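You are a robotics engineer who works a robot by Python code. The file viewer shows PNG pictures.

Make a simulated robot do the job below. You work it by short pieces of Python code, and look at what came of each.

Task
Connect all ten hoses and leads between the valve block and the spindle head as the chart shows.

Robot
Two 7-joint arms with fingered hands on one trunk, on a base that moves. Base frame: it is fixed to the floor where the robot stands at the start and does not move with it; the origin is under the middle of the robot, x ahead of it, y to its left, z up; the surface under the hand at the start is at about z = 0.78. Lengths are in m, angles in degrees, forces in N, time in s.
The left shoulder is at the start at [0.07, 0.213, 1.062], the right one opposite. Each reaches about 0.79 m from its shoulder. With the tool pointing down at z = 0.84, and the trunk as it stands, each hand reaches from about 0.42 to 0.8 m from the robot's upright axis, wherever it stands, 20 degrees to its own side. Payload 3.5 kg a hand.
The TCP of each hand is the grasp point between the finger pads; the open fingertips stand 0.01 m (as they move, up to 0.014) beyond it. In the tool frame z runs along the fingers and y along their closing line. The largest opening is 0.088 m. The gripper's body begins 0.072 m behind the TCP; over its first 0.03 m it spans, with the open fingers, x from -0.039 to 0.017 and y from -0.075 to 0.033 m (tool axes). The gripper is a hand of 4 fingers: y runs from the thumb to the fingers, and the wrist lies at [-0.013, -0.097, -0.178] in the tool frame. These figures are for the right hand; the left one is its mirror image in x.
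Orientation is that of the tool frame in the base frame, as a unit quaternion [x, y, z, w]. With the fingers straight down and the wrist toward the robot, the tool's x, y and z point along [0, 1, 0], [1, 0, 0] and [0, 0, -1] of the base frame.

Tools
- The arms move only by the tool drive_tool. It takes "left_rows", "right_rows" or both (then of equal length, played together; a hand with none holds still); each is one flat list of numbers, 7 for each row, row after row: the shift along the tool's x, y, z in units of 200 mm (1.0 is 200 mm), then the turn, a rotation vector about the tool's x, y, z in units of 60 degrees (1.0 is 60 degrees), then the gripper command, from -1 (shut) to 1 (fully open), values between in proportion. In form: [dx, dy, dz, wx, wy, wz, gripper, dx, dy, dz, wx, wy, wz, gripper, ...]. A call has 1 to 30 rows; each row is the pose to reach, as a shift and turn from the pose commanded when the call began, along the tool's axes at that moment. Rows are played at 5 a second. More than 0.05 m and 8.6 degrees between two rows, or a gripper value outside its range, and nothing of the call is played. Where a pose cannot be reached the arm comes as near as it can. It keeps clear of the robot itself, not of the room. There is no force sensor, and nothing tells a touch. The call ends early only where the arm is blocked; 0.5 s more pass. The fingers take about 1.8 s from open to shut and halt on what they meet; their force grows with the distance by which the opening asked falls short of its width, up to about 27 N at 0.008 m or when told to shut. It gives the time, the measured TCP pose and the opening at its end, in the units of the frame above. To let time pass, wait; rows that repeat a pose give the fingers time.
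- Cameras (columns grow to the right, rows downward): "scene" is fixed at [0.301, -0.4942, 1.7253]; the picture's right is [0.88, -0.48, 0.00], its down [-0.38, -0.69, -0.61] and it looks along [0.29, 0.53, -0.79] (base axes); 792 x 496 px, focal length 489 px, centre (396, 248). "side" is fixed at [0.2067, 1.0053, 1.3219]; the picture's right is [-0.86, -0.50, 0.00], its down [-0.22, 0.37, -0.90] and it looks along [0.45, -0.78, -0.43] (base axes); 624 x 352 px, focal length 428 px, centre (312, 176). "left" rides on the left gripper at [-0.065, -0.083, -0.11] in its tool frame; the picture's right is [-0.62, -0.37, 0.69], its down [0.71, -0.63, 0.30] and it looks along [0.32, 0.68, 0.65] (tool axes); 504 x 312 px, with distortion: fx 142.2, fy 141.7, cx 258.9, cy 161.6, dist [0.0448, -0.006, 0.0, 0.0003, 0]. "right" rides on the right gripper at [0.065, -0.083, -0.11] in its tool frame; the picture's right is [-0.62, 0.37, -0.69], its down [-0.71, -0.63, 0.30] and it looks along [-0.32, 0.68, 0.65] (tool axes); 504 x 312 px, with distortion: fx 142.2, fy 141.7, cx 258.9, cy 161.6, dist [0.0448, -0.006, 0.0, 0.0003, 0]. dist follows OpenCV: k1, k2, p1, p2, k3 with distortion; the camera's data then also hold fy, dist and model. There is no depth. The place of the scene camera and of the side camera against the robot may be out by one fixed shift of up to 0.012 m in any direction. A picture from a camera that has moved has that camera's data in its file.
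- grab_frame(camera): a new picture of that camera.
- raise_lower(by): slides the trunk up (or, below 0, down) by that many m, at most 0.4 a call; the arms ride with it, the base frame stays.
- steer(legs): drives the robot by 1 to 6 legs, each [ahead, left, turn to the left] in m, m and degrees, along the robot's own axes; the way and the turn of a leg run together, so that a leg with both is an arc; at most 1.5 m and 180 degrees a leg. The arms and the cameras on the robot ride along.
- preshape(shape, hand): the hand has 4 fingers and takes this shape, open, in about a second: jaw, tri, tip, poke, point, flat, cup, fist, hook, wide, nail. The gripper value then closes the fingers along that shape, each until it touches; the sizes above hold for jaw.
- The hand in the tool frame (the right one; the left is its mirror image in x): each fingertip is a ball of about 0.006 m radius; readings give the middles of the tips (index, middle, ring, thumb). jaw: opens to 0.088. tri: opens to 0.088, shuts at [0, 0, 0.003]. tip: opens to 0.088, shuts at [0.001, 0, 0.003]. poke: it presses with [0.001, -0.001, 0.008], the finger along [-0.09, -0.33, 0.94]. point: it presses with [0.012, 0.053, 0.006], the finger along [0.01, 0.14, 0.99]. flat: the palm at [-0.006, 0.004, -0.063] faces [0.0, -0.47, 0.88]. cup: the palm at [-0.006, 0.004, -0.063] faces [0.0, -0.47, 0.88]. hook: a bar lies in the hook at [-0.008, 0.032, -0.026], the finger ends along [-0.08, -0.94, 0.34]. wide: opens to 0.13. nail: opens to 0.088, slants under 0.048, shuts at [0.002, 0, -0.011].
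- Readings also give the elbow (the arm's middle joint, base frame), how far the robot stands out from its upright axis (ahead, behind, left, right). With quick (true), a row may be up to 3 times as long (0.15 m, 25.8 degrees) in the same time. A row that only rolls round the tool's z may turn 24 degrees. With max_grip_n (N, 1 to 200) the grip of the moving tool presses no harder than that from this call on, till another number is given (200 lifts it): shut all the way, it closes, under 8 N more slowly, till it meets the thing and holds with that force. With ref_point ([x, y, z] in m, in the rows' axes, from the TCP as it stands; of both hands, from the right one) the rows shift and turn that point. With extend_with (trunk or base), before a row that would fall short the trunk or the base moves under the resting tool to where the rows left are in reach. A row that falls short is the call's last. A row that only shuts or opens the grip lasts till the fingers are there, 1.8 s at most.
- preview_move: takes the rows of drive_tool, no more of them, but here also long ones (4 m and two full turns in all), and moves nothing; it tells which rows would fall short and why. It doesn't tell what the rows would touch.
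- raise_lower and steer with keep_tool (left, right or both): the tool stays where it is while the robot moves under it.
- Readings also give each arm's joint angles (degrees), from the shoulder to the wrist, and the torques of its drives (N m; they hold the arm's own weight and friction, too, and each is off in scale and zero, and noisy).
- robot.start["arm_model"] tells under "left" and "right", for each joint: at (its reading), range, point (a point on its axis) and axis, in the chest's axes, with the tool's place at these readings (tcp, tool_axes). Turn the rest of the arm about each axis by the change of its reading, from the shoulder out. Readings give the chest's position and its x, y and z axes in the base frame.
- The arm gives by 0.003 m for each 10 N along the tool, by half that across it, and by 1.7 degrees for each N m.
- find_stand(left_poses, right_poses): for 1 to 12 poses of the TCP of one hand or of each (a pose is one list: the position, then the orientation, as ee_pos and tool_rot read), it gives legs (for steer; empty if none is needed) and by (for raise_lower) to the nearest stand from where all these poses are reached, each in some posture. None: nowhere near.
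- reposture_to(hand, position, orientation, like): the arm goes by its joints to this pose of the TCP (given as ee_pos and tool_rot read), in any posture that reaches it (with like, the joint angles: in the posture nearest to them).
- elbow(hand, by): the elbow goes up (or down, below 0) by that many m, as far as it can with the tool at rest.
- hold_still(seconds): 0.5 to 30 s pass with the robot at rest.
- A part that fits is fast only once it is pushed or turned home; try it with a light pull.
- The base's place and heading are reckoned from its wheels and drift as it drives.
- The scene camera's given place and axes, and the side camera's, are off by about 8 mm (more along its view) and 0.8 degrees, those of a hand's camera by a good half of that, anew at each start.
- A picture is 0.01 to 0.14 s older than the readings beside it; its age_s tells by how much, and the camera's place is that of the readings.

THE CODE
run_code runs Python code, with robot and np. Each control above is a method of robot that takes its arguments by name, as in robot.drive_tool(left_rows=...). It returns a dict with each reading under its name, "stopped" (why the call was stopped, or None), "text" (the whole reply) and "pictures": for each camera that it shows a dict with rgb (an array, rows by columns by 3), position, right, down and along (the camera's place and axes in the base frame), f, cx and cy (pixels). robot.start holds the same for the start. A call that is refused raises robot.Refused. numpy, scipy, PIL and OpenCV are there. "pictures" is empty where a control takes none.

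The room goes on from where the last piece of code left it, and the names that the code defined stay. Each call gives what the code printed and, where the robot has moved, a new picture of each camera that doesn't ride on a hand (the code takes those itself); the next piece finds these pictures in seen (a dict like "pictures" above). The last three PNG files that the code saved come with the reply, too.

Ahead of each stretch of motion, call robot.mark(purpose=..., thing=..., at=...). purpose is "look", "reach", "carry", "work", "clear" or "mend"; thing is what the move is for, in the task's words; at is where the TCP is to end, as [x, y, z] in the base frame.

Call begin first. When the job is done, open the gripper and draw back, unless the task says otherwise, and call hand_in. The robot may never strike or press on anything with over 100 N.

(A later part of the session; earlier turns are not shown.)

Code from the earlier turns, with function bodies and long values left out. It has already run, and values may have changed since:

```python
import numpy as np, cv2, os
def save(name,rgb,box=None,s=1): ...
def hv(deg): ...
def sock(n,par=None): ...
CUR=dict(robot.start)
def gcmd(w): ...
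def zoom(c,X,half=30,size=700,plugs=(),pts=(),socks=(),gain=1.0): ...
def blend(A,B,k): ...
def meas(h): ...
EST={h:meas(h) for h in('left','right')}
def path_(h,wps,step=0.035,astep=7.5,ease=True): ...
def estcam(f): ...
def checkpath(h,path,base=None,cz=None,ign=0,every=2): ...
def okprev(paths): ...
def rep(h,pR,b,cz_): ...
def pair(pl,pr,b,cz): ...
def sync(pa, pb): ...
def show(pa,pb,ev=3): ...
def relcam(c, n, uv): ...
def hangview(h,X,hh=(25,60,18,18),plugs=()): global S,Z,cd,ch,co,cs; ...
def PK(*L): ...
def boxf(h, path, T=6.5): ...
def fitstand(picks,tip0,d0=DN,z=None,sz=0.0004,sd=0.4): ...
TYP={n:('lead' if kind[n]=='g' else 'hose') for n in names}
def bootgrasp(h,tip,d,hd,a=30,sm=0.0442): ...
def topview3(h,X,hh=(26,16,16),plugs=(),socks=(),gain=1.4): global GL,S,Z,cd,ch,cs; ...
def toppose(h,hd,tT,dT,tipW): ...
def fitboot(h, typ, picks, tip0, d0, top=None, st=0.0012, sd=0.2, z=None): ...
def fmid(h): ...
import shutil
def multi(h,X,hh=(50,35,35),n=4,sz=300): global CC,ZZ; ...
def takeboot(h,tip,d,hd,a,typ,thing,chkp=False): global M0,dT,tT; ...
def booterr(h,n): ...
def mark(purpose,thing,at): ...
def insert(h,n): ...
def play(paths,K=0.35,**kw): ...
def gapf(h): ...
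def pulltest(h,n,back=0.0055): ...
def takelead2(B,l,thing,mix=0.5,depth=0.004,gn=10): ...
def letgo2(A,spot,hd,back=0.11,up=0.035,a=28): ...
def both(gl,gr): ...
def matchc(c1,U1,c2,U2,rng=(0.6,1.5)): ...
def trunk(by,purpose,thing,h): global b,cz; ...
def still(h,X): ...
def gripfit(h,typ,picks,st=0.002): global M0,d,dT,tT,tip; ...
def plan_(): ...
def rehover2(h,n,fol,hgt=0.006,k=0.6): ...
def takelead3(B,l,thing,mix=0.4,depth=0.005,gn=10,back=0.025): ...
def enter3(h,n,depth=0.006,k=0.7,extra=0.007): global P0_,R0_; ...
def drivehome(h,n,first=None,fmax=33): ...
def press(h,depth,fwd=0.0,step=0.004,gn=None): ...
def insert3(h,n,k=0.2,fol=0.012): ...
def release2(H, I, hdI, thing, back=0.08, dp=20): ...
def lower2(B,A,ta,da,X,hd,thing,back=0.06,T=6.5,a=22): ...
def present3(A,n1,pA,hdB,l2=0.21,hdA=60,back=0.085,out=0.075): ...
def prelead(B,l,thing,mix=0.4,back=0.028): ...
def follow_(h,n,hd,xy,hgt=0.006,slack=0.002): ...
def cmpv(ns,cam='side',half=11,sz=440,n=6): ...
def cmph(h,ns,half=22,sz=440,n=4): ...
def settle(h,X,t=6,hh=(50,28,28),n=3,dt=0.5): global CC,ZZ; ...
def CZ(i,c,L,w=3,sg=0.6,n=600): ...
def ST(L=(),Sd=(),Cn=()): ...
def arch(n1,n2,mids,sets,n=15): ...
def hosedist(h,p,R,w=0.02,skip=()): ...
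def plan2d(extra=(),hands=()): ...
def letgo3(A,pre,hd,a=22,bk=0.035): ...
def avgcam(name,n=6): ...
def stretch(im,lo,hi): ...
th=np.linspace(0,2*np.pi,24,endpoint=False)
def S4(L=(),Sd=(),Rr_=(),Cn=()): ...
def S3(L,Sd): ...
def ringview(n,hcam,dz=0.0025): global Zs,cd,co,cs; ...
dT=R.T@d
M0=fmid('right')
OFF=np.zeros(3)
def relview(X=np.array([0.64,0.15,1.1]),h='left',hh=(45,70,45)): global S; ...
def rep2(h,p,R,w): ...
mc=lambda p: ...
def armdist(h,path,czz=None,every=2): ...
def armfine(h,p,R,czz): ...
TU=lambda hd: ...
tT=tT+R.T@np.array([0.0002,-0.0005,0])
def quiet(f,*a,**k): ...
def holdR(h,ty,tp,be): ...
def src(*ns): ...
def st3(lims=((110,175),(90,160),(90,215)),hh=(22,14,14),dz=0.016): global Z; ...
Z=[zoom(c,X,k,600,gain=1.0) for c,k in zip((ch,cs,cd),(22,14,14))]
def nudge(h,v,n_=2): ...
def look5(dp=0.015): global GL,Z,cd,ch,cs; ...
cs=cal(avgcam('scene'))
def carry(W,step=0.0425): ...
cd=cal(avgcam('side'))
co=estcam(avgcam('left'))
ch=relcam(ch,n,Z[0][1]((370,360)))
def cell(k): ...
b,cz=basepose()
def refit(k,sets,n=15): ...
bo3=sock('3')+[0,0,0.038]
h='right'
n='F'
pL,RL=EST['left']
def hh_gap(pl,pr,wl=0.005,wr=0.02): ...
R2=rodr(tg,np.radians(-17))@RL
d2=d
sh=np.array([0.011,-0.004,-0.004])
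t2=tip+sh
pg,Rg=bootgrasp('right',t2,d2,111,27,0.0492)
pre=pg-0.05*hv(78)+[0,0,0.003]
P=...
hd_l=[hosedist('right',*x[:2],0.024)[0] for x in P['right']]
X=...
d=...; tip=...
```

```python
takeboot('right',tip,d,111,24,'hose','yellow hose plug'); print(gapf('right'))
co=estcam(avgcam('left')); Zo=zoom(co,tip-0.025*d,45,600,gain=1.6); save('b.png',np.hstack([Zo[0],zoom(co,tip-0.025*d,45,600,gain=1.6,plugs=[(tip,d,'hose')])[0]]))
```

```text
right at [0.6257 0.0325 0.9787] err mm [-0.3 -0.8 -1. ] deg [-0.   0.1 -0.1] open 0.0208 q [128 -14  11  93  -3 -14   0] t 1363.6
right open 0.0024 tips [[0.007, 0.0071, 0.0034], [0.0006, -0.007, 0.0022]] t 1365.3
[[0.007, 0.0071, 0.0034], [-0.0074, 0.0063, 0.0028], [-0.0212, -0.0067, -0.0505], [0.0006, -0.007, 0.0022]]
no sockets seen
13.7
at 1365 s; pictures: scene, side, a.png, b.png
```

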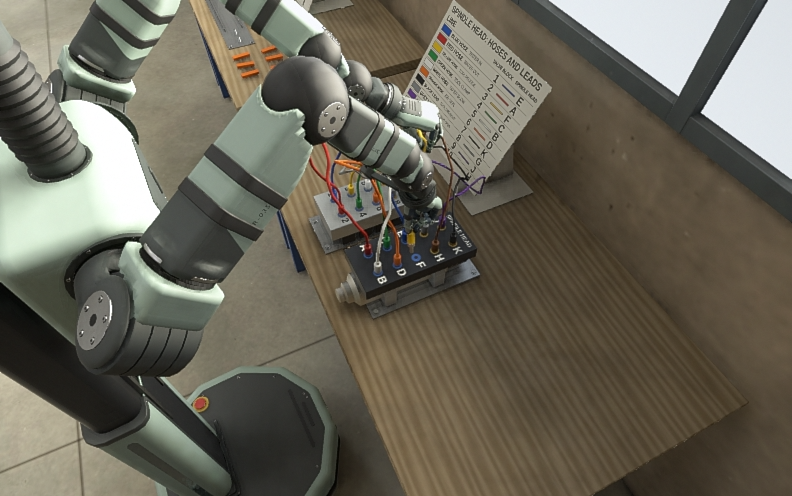

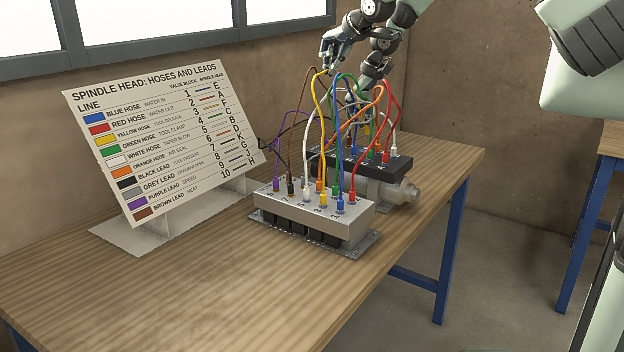

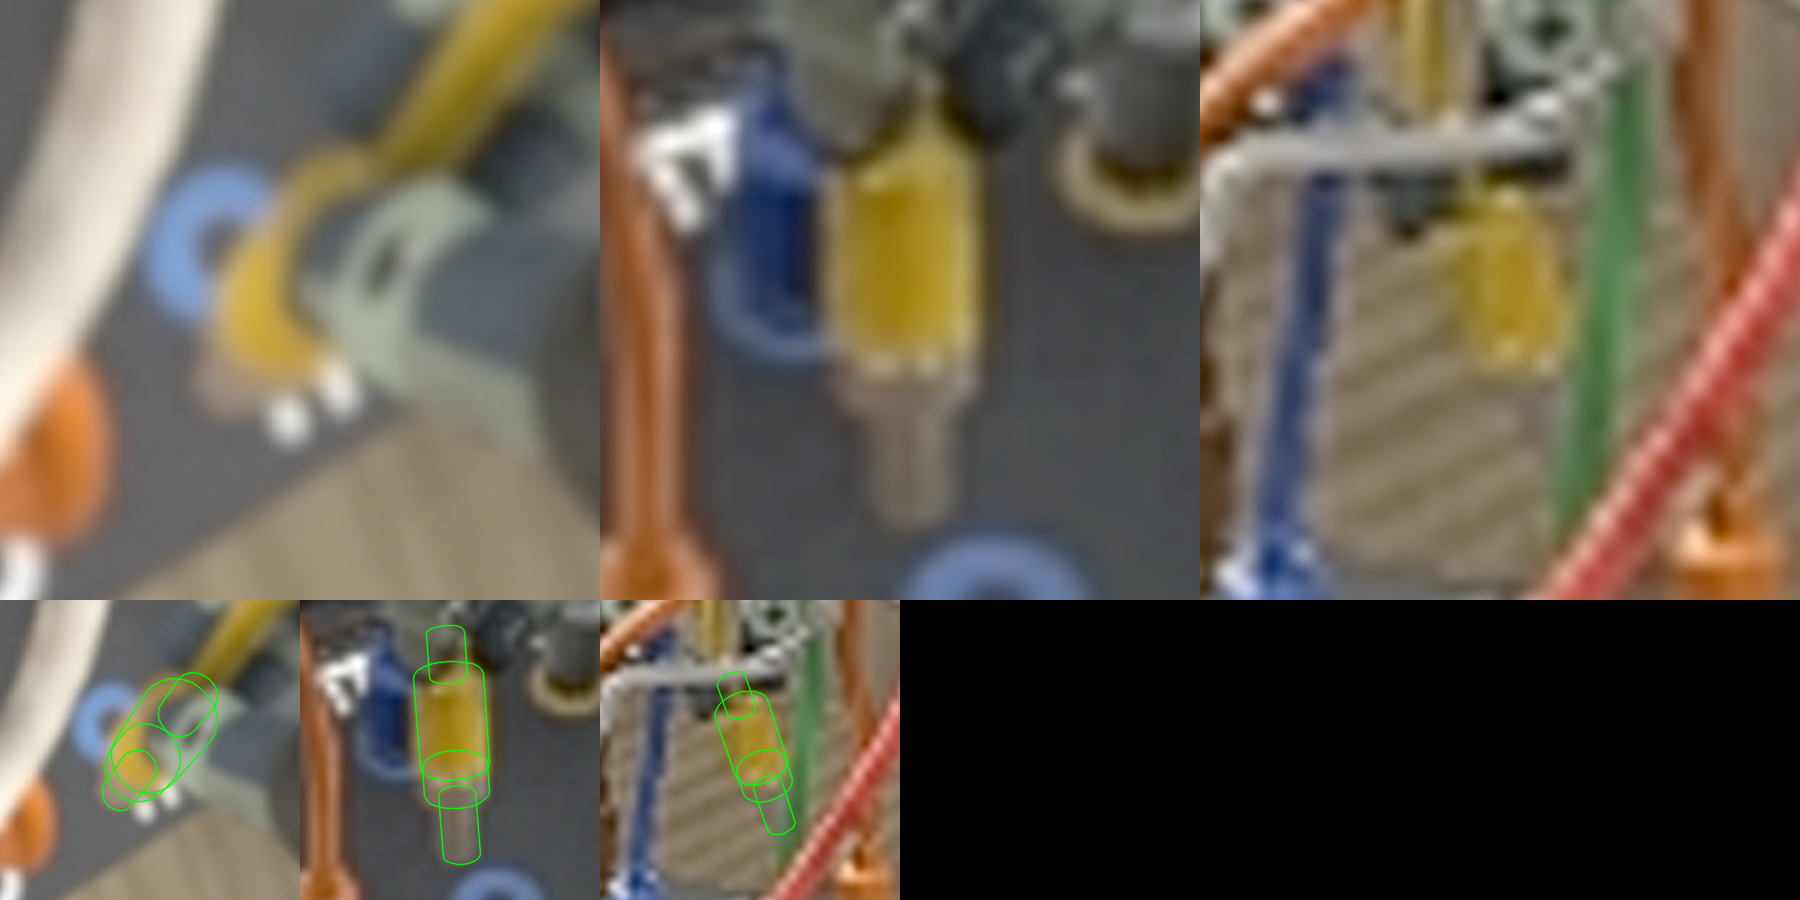

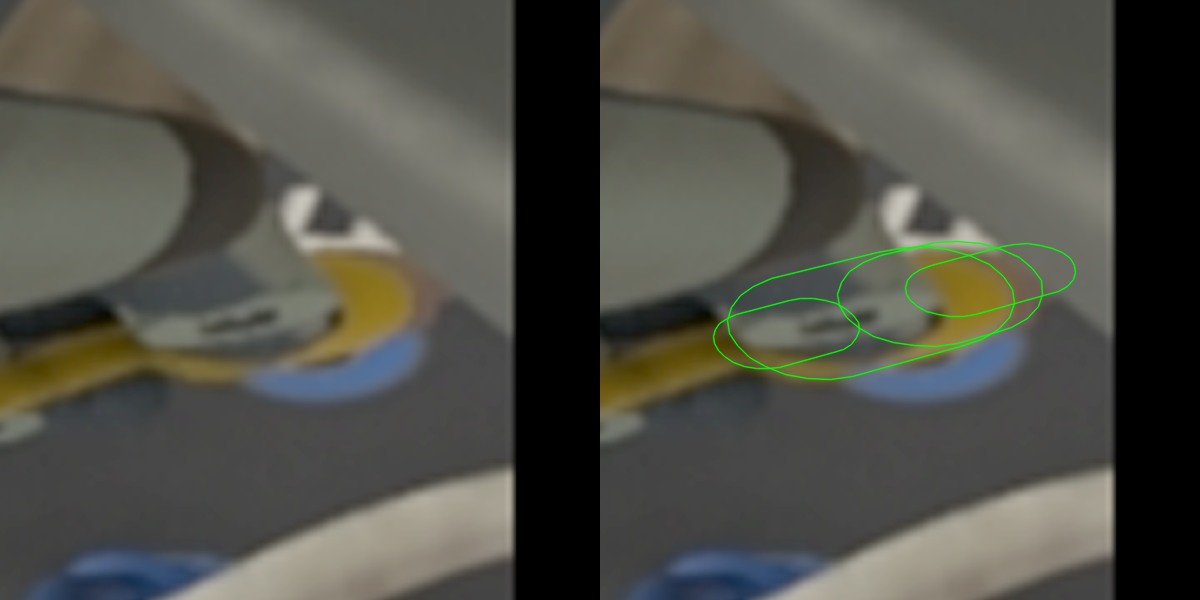

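```python
gripfit('right','hose',[(0,0.022,285,312,0.8),(0,0.0,232,382,1.0),(1,0.0,912,500,0.6),(1,0.022,903,335,0.6),(1,'s',822,200,0.4),(1,'s',826,330,0.4),(1,'s',980,200,0.4),(1,'s',982,330,0.4),(2,0.022,1522,335,0.5),(2,0.043,1492,215,0.7)])
print(tip,d)
bt=sock('F')+[0,0,0.058]; L_=np.linalg.norm(EST['left'][0]-(tip-0.053*d)); print(L_)
pH_,RH_=toppose('right',111,tT,dT,sock('F')+[0,0,0.005]); pS=(pH_-[0,0,0.022],RH_)
print(rep('right',pS,b,cz),hosedist('right',*pS,0.004)[:3])
for xy in ([0.675,0.078],[0.68,0.082],[0.672,0.085],[0.685,0.085]):
    q=np.r_[xy,0]; q[2]=bt[2]+np.sqrt((L_-0.002)**2-np.sum((q-bt)[:2]**2))
    print(q.round(3),'hz %.3f d3 %.3f'%(np.linalg.norm((q-bt)[:2]),np.linalg.norm(q-bo3)),pair((q,EST['left'][1]),(pH_,RH_),b,cz)[0],hosedist('left',q-[0,0,0.02],EST['left'][1],0.005)[:3])
```

```text
res [-0.  -0.5 -0.1  0.   0.5  0.1 -0.3 -0.3  0.   0.8  0.1 -0.5  0.8  1.1  1.4  1.   0.2 -0.1 -0.5  0. ] sd mm [0.8 0.8 0.9] deg [1.5 2.2] d [-0.159 -0.391 -0.906]
tipT [-20.   -0.1  51.2] [-0.37  0.01  0.93]
[0.6166 0.0119 0.93  ] [-0.1594 -0.3912 -0.9064]
0.16660425463292056
m38 0.005 idx2/H [(0.006, 'brown', 'ringA'), (0.017, 'orange', 'th1'), (0.03, 'blue', 'idx')]
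[0.675 0.078 1.101] hz 0.075 d3 0.294 L m34 e0.000 R m39 e0.000 gap 0.055 cam/cam [(0.03, 'brown', 'ringA'), (0.032, 'white', 'th2'), (0.04, 'blue', 'th2')]
[0.68  0.082 1.097] hz 0.082 d3 0.290 L m35 e0.000 R m39 e0.000 gap 0.054 cam/cam [(0.024, 'brown', 'ringA'), (0.03, 'white', 'th2'), (0.036, 'blue', 'th2')]
[0.672 0.085 1.099] hz 0.080 d3 0.287 L m35 e0.000 R m39 e0.000 gap 0.057 cam/cam [(0.026, 'white', 'th2'), (0.032, 'blue', 'th2'), (0.032, 'brown', 'ringA')]
[0.685 0.085 1.094] hz 0.087 d3 0.287 L m35 e0.000 R m39 e0.000 gap 0.053 cam/cam [(0.018, 'brown', 'ringA'), (0.029, 'white', 'th2'), (0.035, 'blue', 'th2')]
at 1365 s; pictures: none, as the robot has not moved
```

```python
q=np.array([0.678,0.080,1.0985])
P={'right':path_('right',[(pH_,RH_,None)],step=0.011,astep=4.5),'left':path_('left',[(q,EST['left'][1],None)],step=0.011,astep=4.5)}; P['left'],P['right']=sync(P['left'],P['right'])
bad=False
for i in range(0,len(P['left'])):
    p,R,_=P['right'][i]; t_=p+R@tT; hs=hosedist('right',p,R,0.004)[:2]; print(i,t_.round(3),'chord %.3f'%np.linalg.norm(P['left'][i][0]-(t_-0.053*R@dT)),pair(P['left'][i][:2],P['right'][i][:2],b,cz)[0],hs); bad|=hs[0][0]<0.0
ok=okprev(P); print(ok,bad)
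if ok and not bad:
    mark('carry','yellow hose plug to socket F',pH_); play(P)
    p,R=EST[h]; topview3(h,sock(n)+[0,0,0.016],hh=(22,14,14),plugs=[(p+R@tT,R@dT,TYP[n])],socks=[n]); print(CUR[h+'_fingertips']); st3(((20,130),(10,120),(30,170)))
```

```text
0 [0.617 0.012 0.928] chord 0.166 L m37 e0.000 R m29 e0.000 gap 0.024 cam/cam [(0.011, 'brown', 'ringA'), (0.013, 'orange', 'th1')]
1 [0.619 0.013 0.924] chord 0.166 L m36 e0.000 R m31 e0.000 gap 0.025 cam/cam [(0.009, 'brown', 'ringA'), (0.013, 'orange', 'th1')]
2 [0.621 0.013 0.919] chord 0.166 L m36 e0.000 R m32 e0.000 gap 0.029 cam/cam [(0.006, 'brown', 'ringA'), (0.014, 'orange', 'th1')]
3 [0.624 0.014 0.914] chord 0.165 L m36 e0.000 R m34 e0.000 gap 0.033 cam/cam [(0.004, 'brown', 'ringA'), (0.015, 'orange', 'th1')]
4 [0.626 0.015 0.91 ] chord 0.164 L m35 e0.000 R m36 e0.000 gap 0.038 cam/cam [(0.004, 'brown', 'ringA'), (0.017, 'orange', 'th1')]
5 [0.628 0.016 0.906] chord 0.164 L m35 e0.000 R m37 e0.000 gap 0.045 cam/cam [(0.004, 'brown', 'ringA'), (0.018, 'orange', 'th1')]
6 [0.63  0.016 0.903] chord 0.165 L m34 e0.000 R m38 e0.000 gap 0.051 cam/cam [(0.006, 'brown', 'ringA'), (0.019, 'orange', 'th1')]
7 [0.631 0.017 0.901] chord 0.164 L m34 e0.000 R m39 e0.000 gap 0.054 cam/cam [(0.007, 'brown', 'ringA'), (0.02, 'orange', 'th1')]
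True False
right at [0.6314 0.0161 0.9555] err mm [-0.4 -0.4 -0.9] deg [ 0.1 -0.1  0.3] open 0.0028 q [119   4   8 102 -22  10 -15] t 1367.9
left at [0.6773 0.0789 1.0973] err mm [-0.7 -1.1 -1.2] deg [ 0.1  0.2 -0.1] open 0.0001 q [136  -1  38 105  28  17 -23] t 1367.9
no sockets seen
[[0.0071, 0.0071, 0.0027], [-0.0081, 0.0057, 0.0032], [-0.0211, -0.0055, -0.0509], [0.0006, -0.007, 0.0022]]
at 1368 s; pictures: scene, side, a.png, b.png
```

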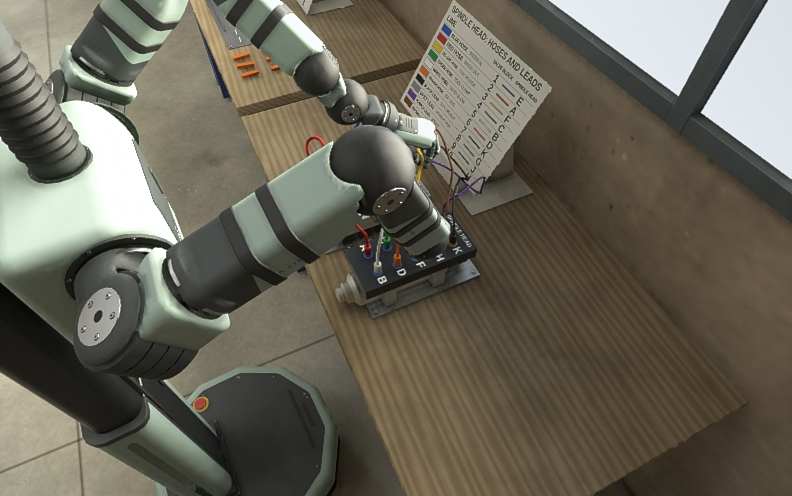

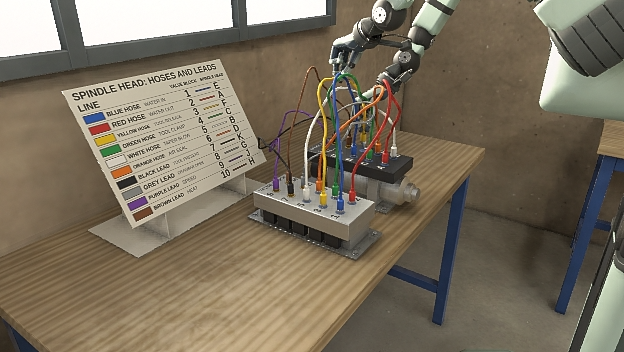

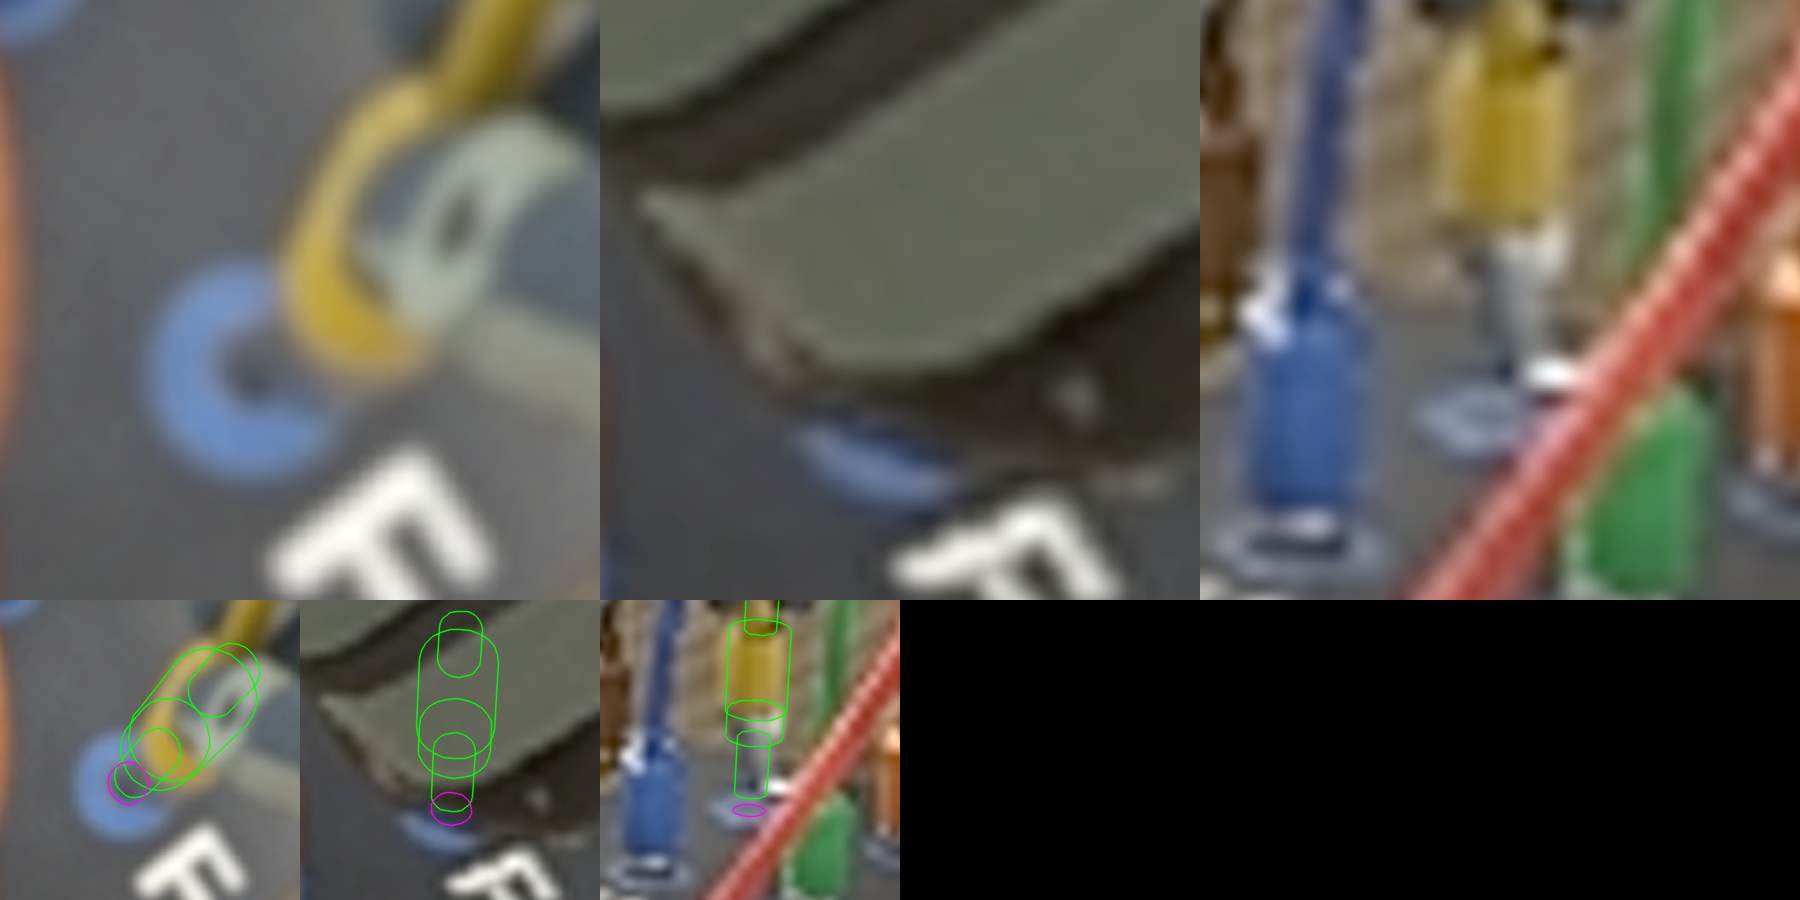

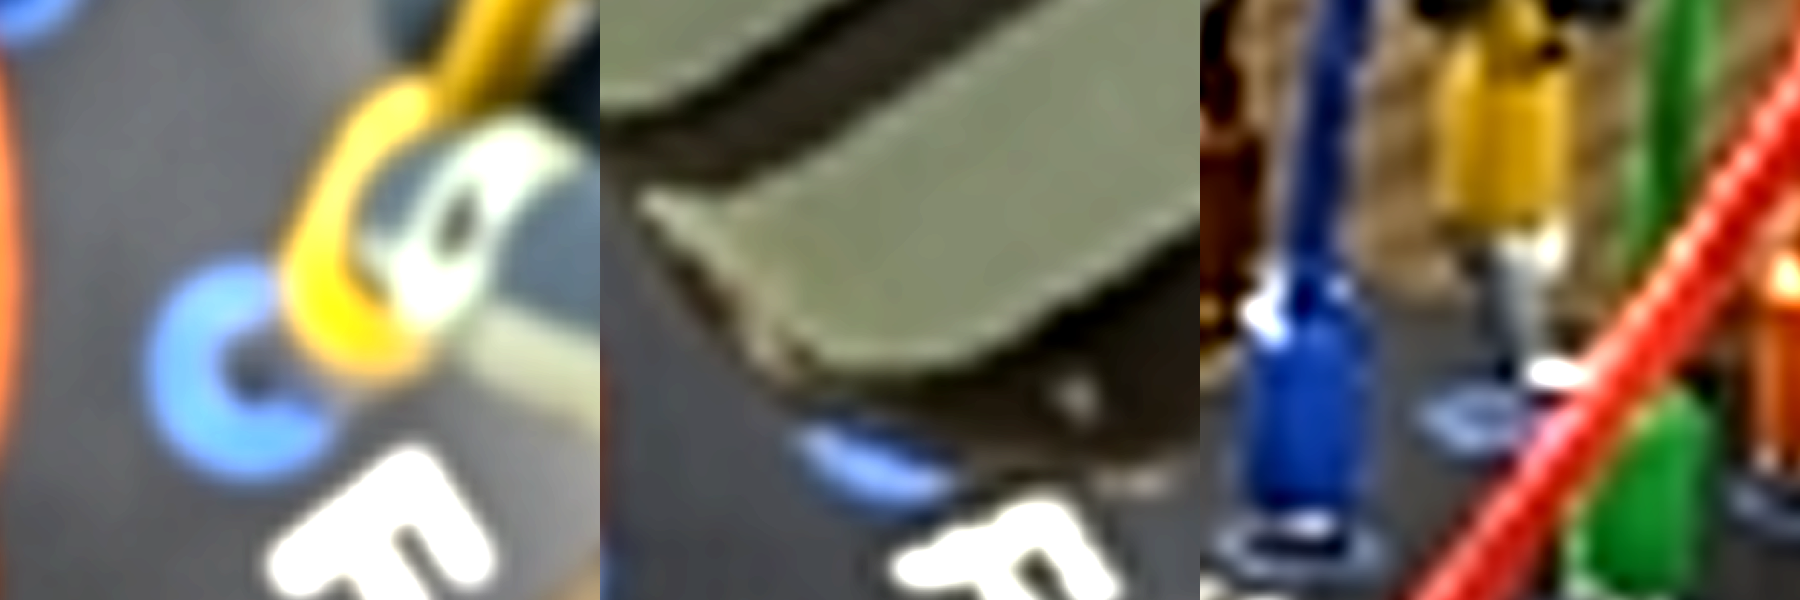

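```python
def viewF():
    global co,Zo,Z
    p,R=EST['right']; co=estcam(avgcam('left')); X=sock('F')+[0,0,0.016]; Zo=zoom(co,X,30,600,gain=1.0)
    ch['rgb']=avgcam('right')['rgb']; cd['rgb']=avgcam('side')['rgb']; Z=[zoom(c,X,k,600,gain=1.0) for c,k in zip((ch,cs,cd),(22,14,14))]
    rp=list(sock('F')+0.0102*np.c_[np.cos(th),np.sin(th),0*th])
    top=np.hstack([stretch(Z[0][0],30,150),stretch(Zo[0],10,110),stretch(Z[2][0],30,170)])
    bot=np.hstack([stretch(zoom(c,X,k,600,plugs=[(p+R@tT,R@dT,'hose')],pts=rp,socks=['F'])[0],10,150) for c,k in zip((ch,co,cd),(22,30,14))])
    save('a.png',np.vstack([top,bot]))
viewF()
```

```text
at 1368 s; pictures: a.png
```

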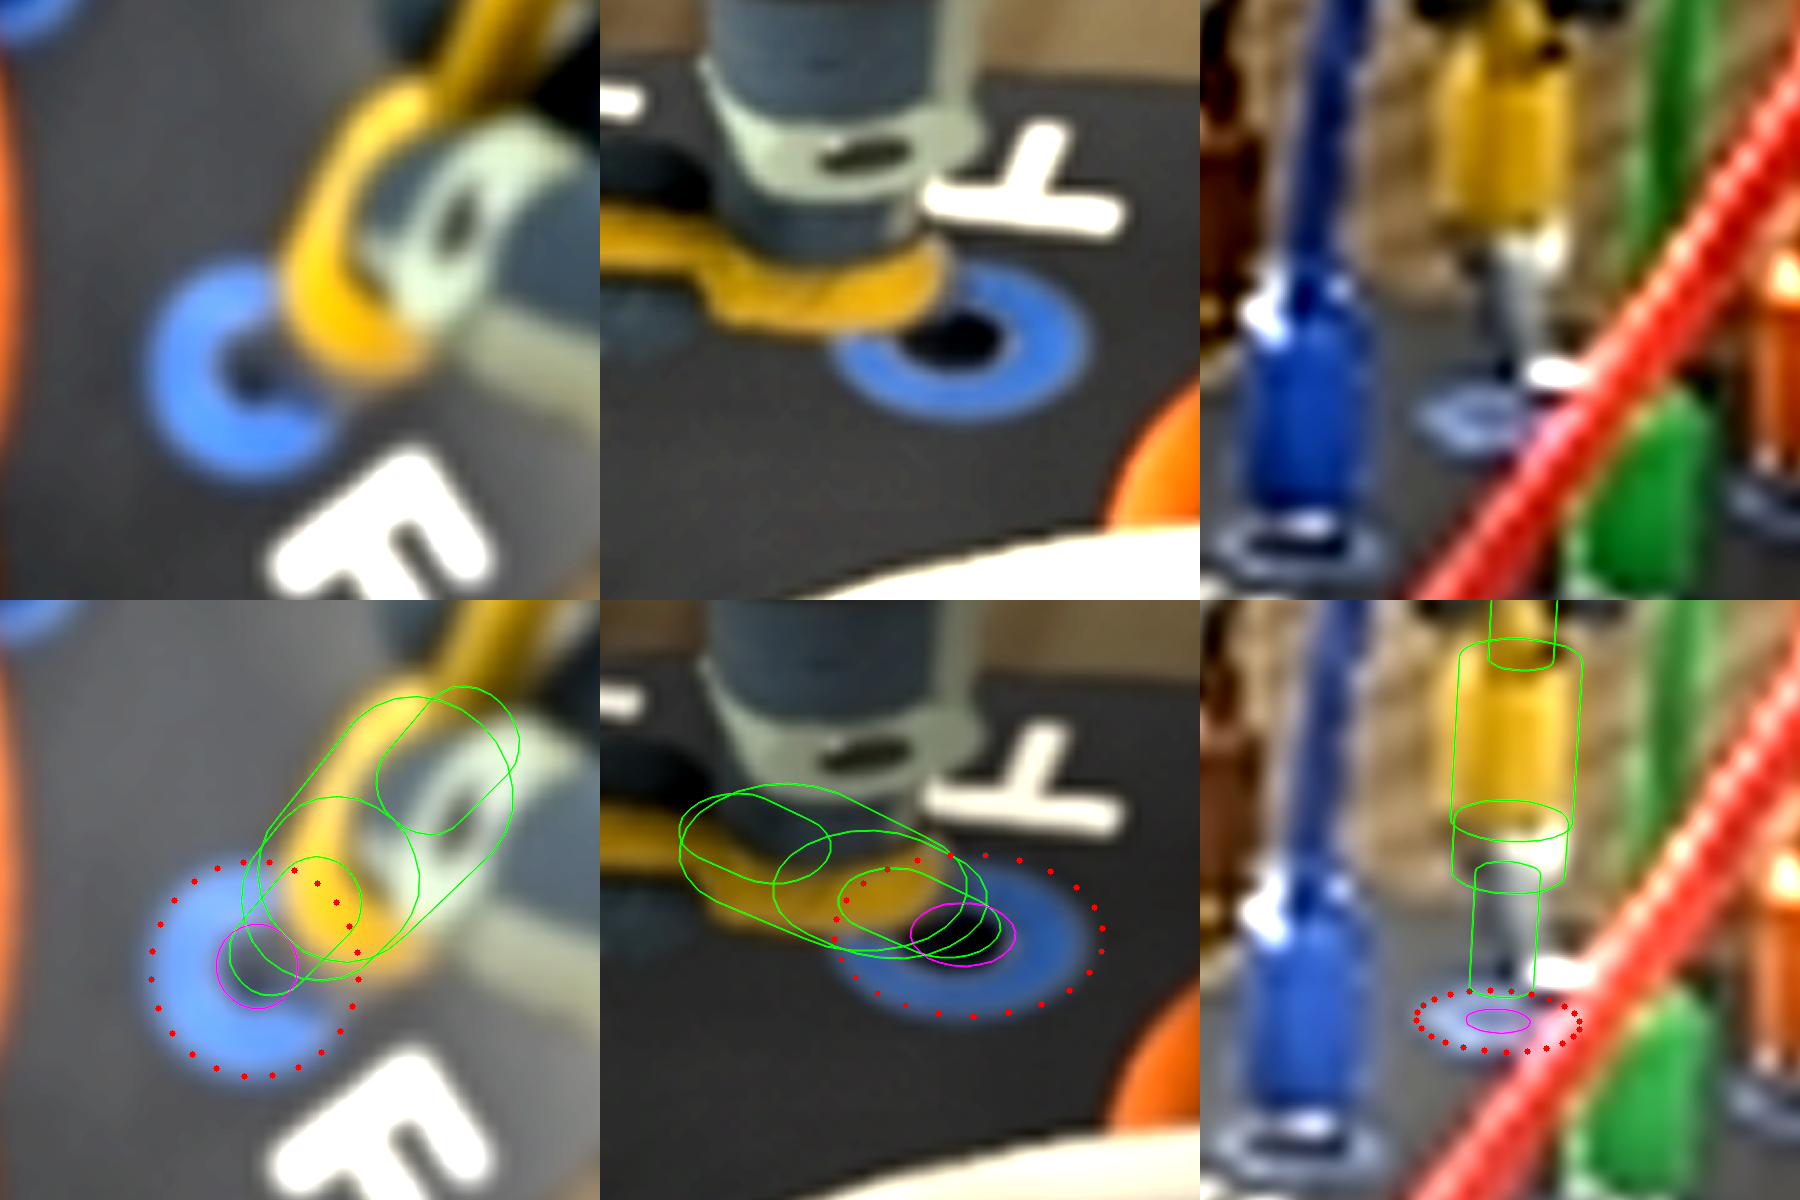

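```python
def hovF(sR,sL,sD,picks,st=0.002):
    global ch,co,cd,tip,d,tT,dT,M0,OFF
    ch=relcam(ch,'F',Z[0][1](sR)); co=relcam(co,'F',Zo[1]((sL[0]-600,sL[1]))); cd=relcam(cd,'F',Z[2][1]((sD[0]-1200,sD[1])))
    C_=(ch,co,cd); ZZ_=(Z[0],Zo,Z[2]); pk=[(C_[i],s,ZZ_[i][1]((x-600*i,y)),sg) for i,s,x,y,sg in picks]
    p,R=EST['right']; tip,d=fitboot('right','hose',pk,p+R@tT,R@dT,top=(0.052,p+R@(tT-0.052*dT)),st=st); tT=R.T@(tip-p); dT=R.T@d; M0=fmid('right'); OFF=p-meas('right')[0]
    print('offset mm',((tip-sock('F'))*1000).round(1),'lean %.1f'%np.degrees(np.arccos(-d[2])),'tipT',(tT*1000).round(1))
    save('c.png',np.hstack([stretch(zoom(c,sock('F')+[0,0,0.016],k,600,plugs=[(tip,d,'hose')],socks=['F'])[0],10,150) for c,k in zip(C_,(22,30,14))]))
hovF((252,372),(955,340),(1495,418),[(0,0.022,362,300,0.7),(0,'s',345,125,0.6),(0,'s',300,215,0.6),(1,0.022,852,275,1.0),(1,'s',735,323,0.8),(1,'s',810,334,0.8),(2,'s',1440,100,0.4),(2,'s',1440,200,0.4),(2,'s',1572,100,0.4),(2,'s',1568,200,0.4),(2,0.022,1503,205,0.6),(2,0.0,1515,368,0.9)])
```

```text
res [ 0.5  0.8 -0.2  0.  -0.1 -0.7  0.3  0.3 -0.3  0.   0.1  0.   0.7  0.8  0.3 -0.1  0.4  0.5 -0.4  0. ] sd mm [1.3 1.4 1. ] deg [2.8 2.3] d [-0.001 -0.124 -0.992]
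offset mm [ 0.9 -5.   4.7] lean 7.1 tipT [-24.6  -0.9  49.4]
at 1368 s; pictures: c.png
```

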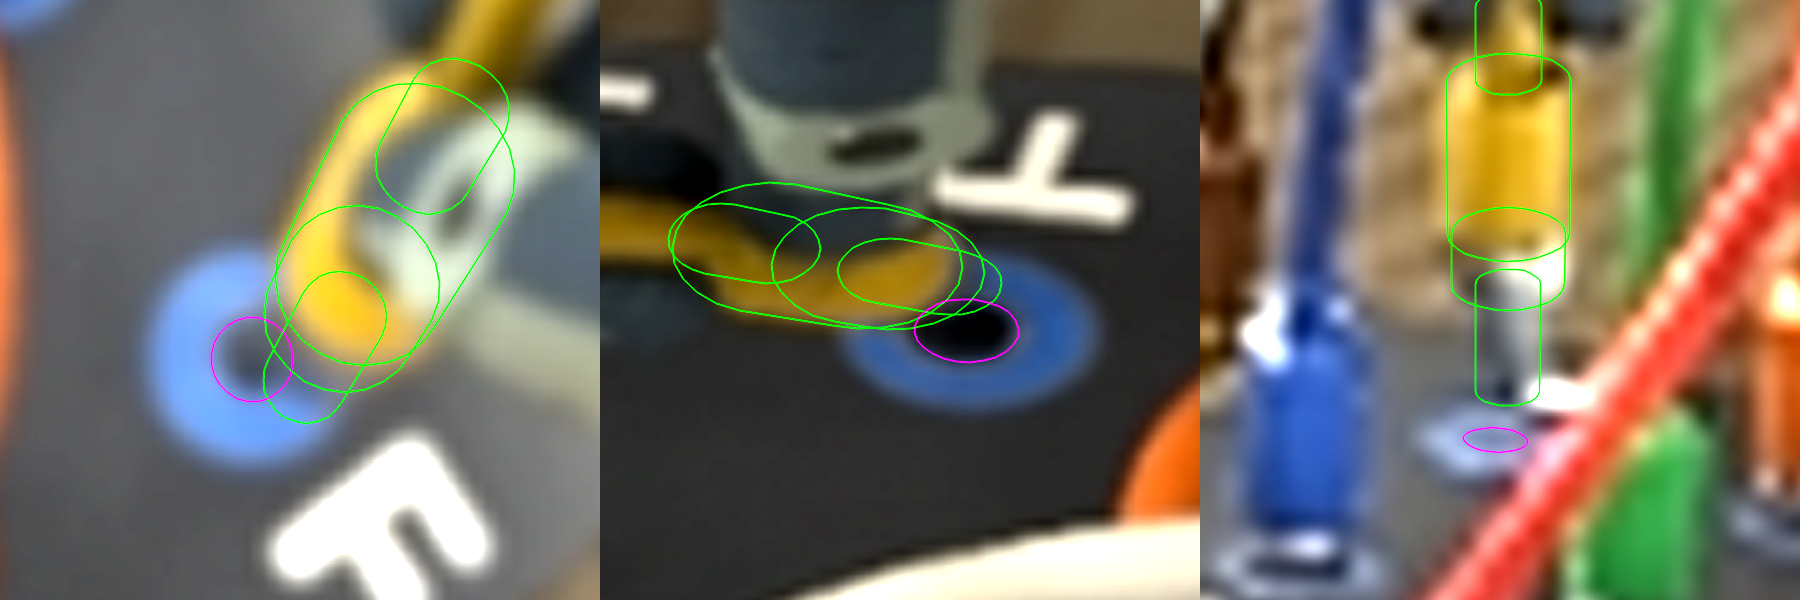

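```python
rehover2(h,n,np.array([-0.001,-0.003,-0.001]),hgt=0.003,k=0.7); viewF()
```

```text
right at [0.6313 0.0168 0.9548] err mm [0.6 0.3 0.3] deg [0.1 0.  0.1] open 0.0028 q [117   8   8 101 -27  10 -17] t 1369.2
left at [0.677  0.0768 1.0966] err mm [ 0.2  0.2 -0.5] deg [0.1 0.1 0.1] open 0.0001 q [136  -1  38 104  28  17 -22] t 1369.2
no sockets seen
[[0.0071, 0.0071, 0.0027], [-0.0081, 0.0057, 0.0032], [-0.0211, -0.0055, -0.0509], [0.0006, -0.007, 0.0022]]
at 1369 s; pictures: scene, side, a.png
```

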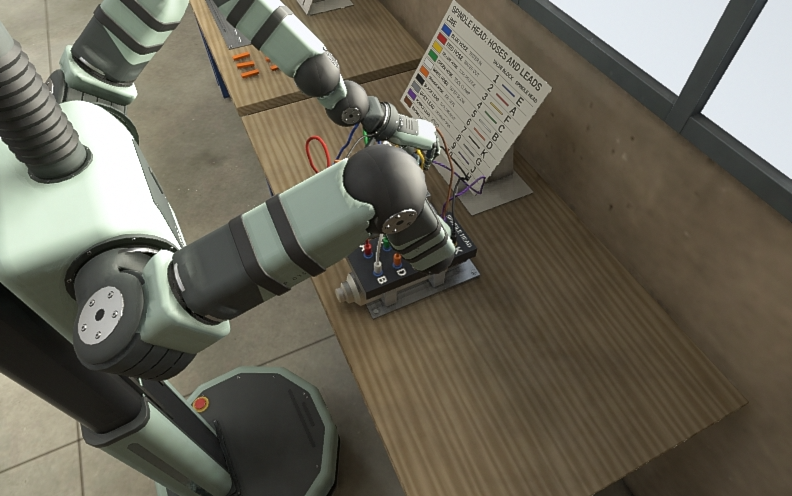

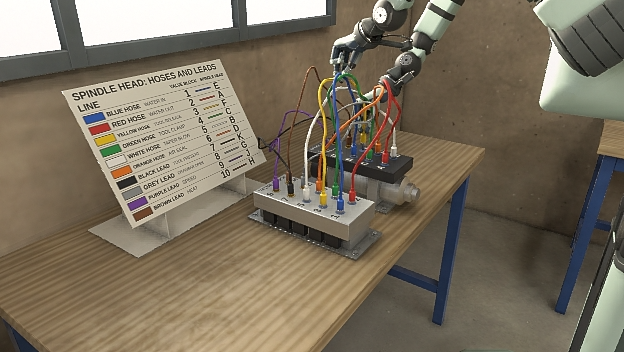

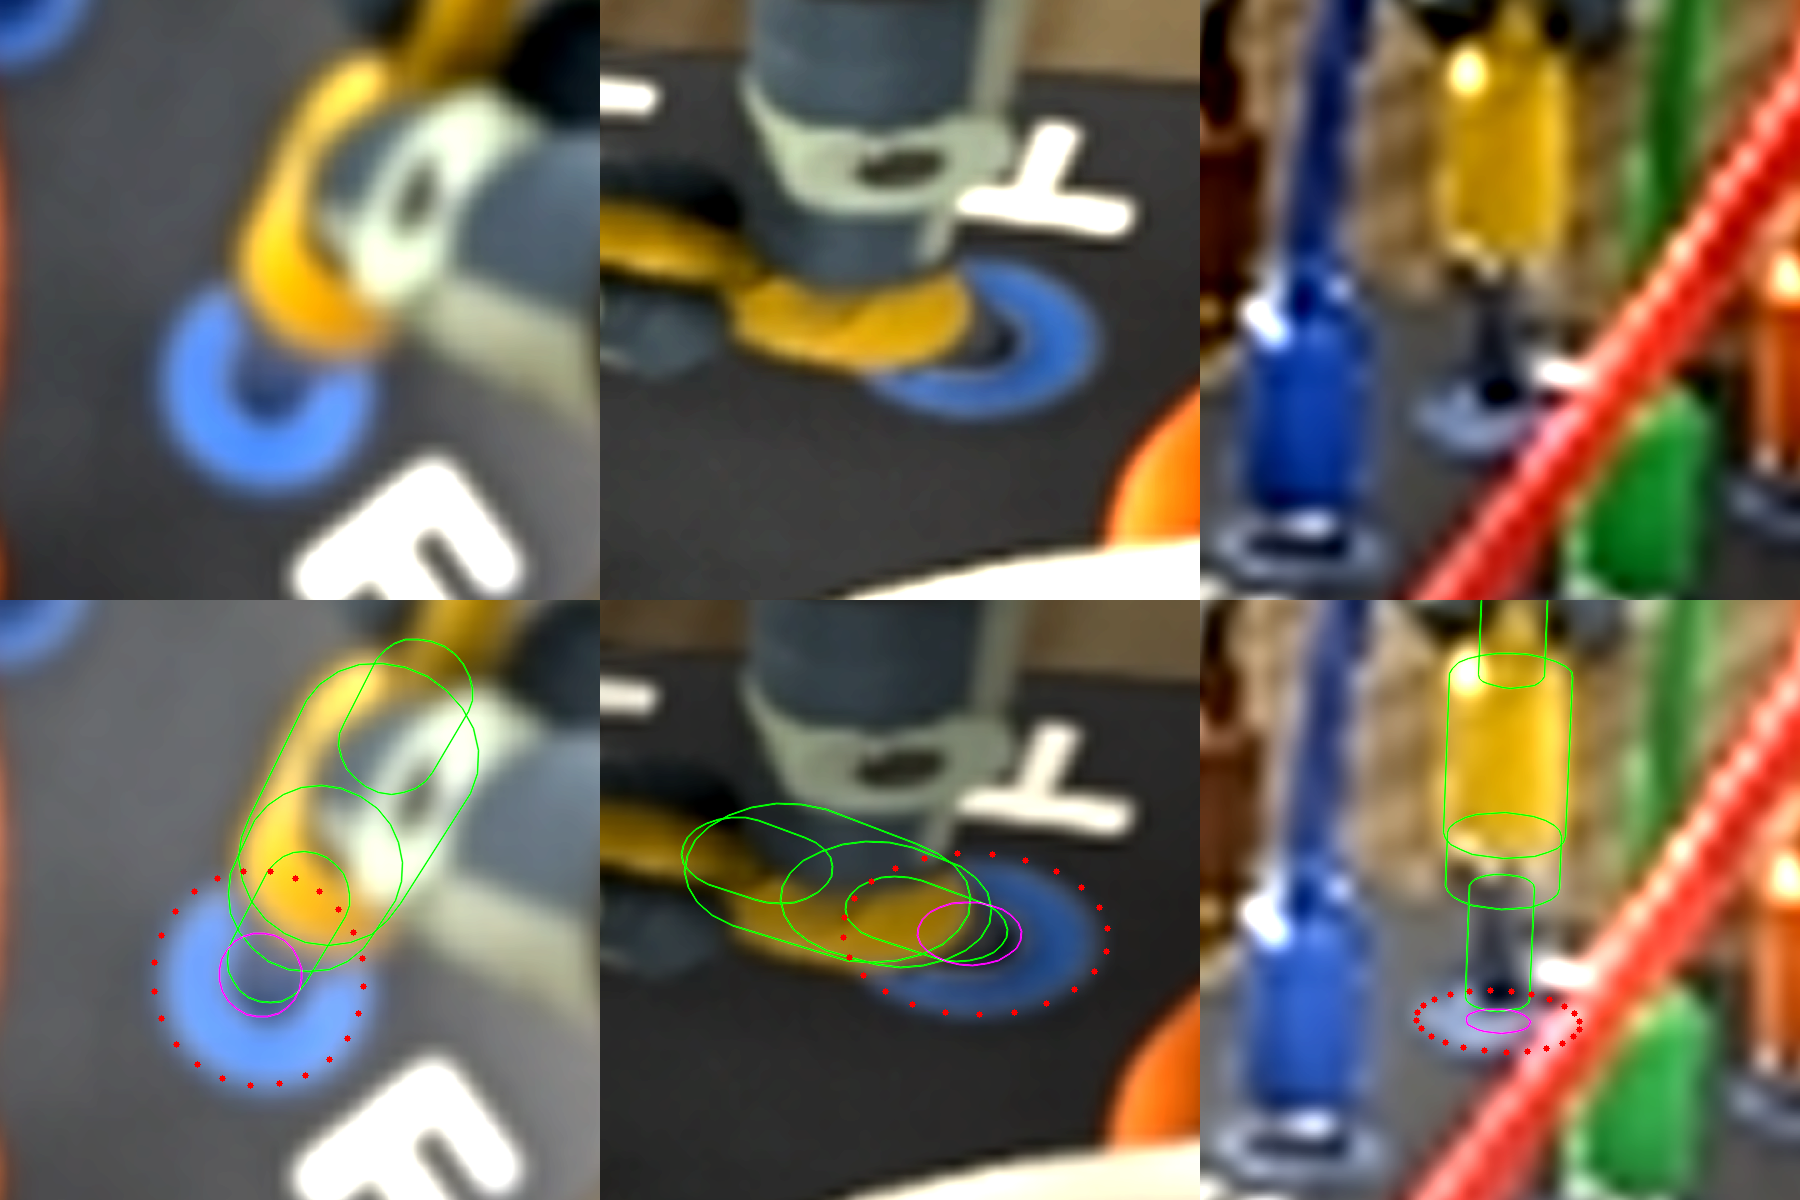

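```python
hovF((267,384),(970,339),(1495,418),[(0,0.022,322,272,0.7),(0,'s',298,105,0.6),(0,'s',255,200,0.6),(0,0.0,272,362,1.2),(1,0.022,878,312,1.0),(1,'s',755,345,0.8),(1,'s',835,368,0.8),(2,'s',1440,110,0.4),(2,'s',1440,215,0.4),(2,'s',1572,110,0.4),(2,'s',1570,215,0.4),(2,0.022,1504,235,0.6),(2,0.0,1498,395,0.6)])
if np.linalg.norm((tip-sock(n))[:2])<0.0022: 
    enter3(h,n,k=0,extra=0,depth=0.0055); print(booterr(h,n)*1000); viewF()
```

```text
res [-0.3  0.5 -0.   0.  -0.1 -0.4  0.2  0.2 -0.3  0.5 -0.2 -0.1  0.1  0.1  0.7  0.3  0.3  0.5 -0.  -0.  -0.   0.2] sd mm [1.  1.  0.9] deg [1.9 1.7] d [-0.002 -0.047 -0.999]
offset mm [-0.4  0.6  3. ] lean 2.7 tipT [-24.   -1.3  49.7]
right at [0.6317 0.0169 0.947 ] err mm [0.4 0.9 0.9] deg [-0.  0.  0.] open 0.0028 q [115   8   8 100 -27  11 -18] t 1370.0
left at [0.6773 0.0761 1.0883] err mm [ 0. -0. -0.] deg [ 0.1  0.2 -0. ] open 0.0001 q [135  -2  38 104  28  18 -22] t 1370.0
force [ 1.7  1.9 -4.9] [[7.1, 7.1, 2.7], [-8.1, 5.7, 3.2], [0.6, -7.0, 2.2]]
no sockets seen
[ 0.0651  3.1198 -4.8406]
at 1370 s; pictures: scene, side, c.png, a.png
```

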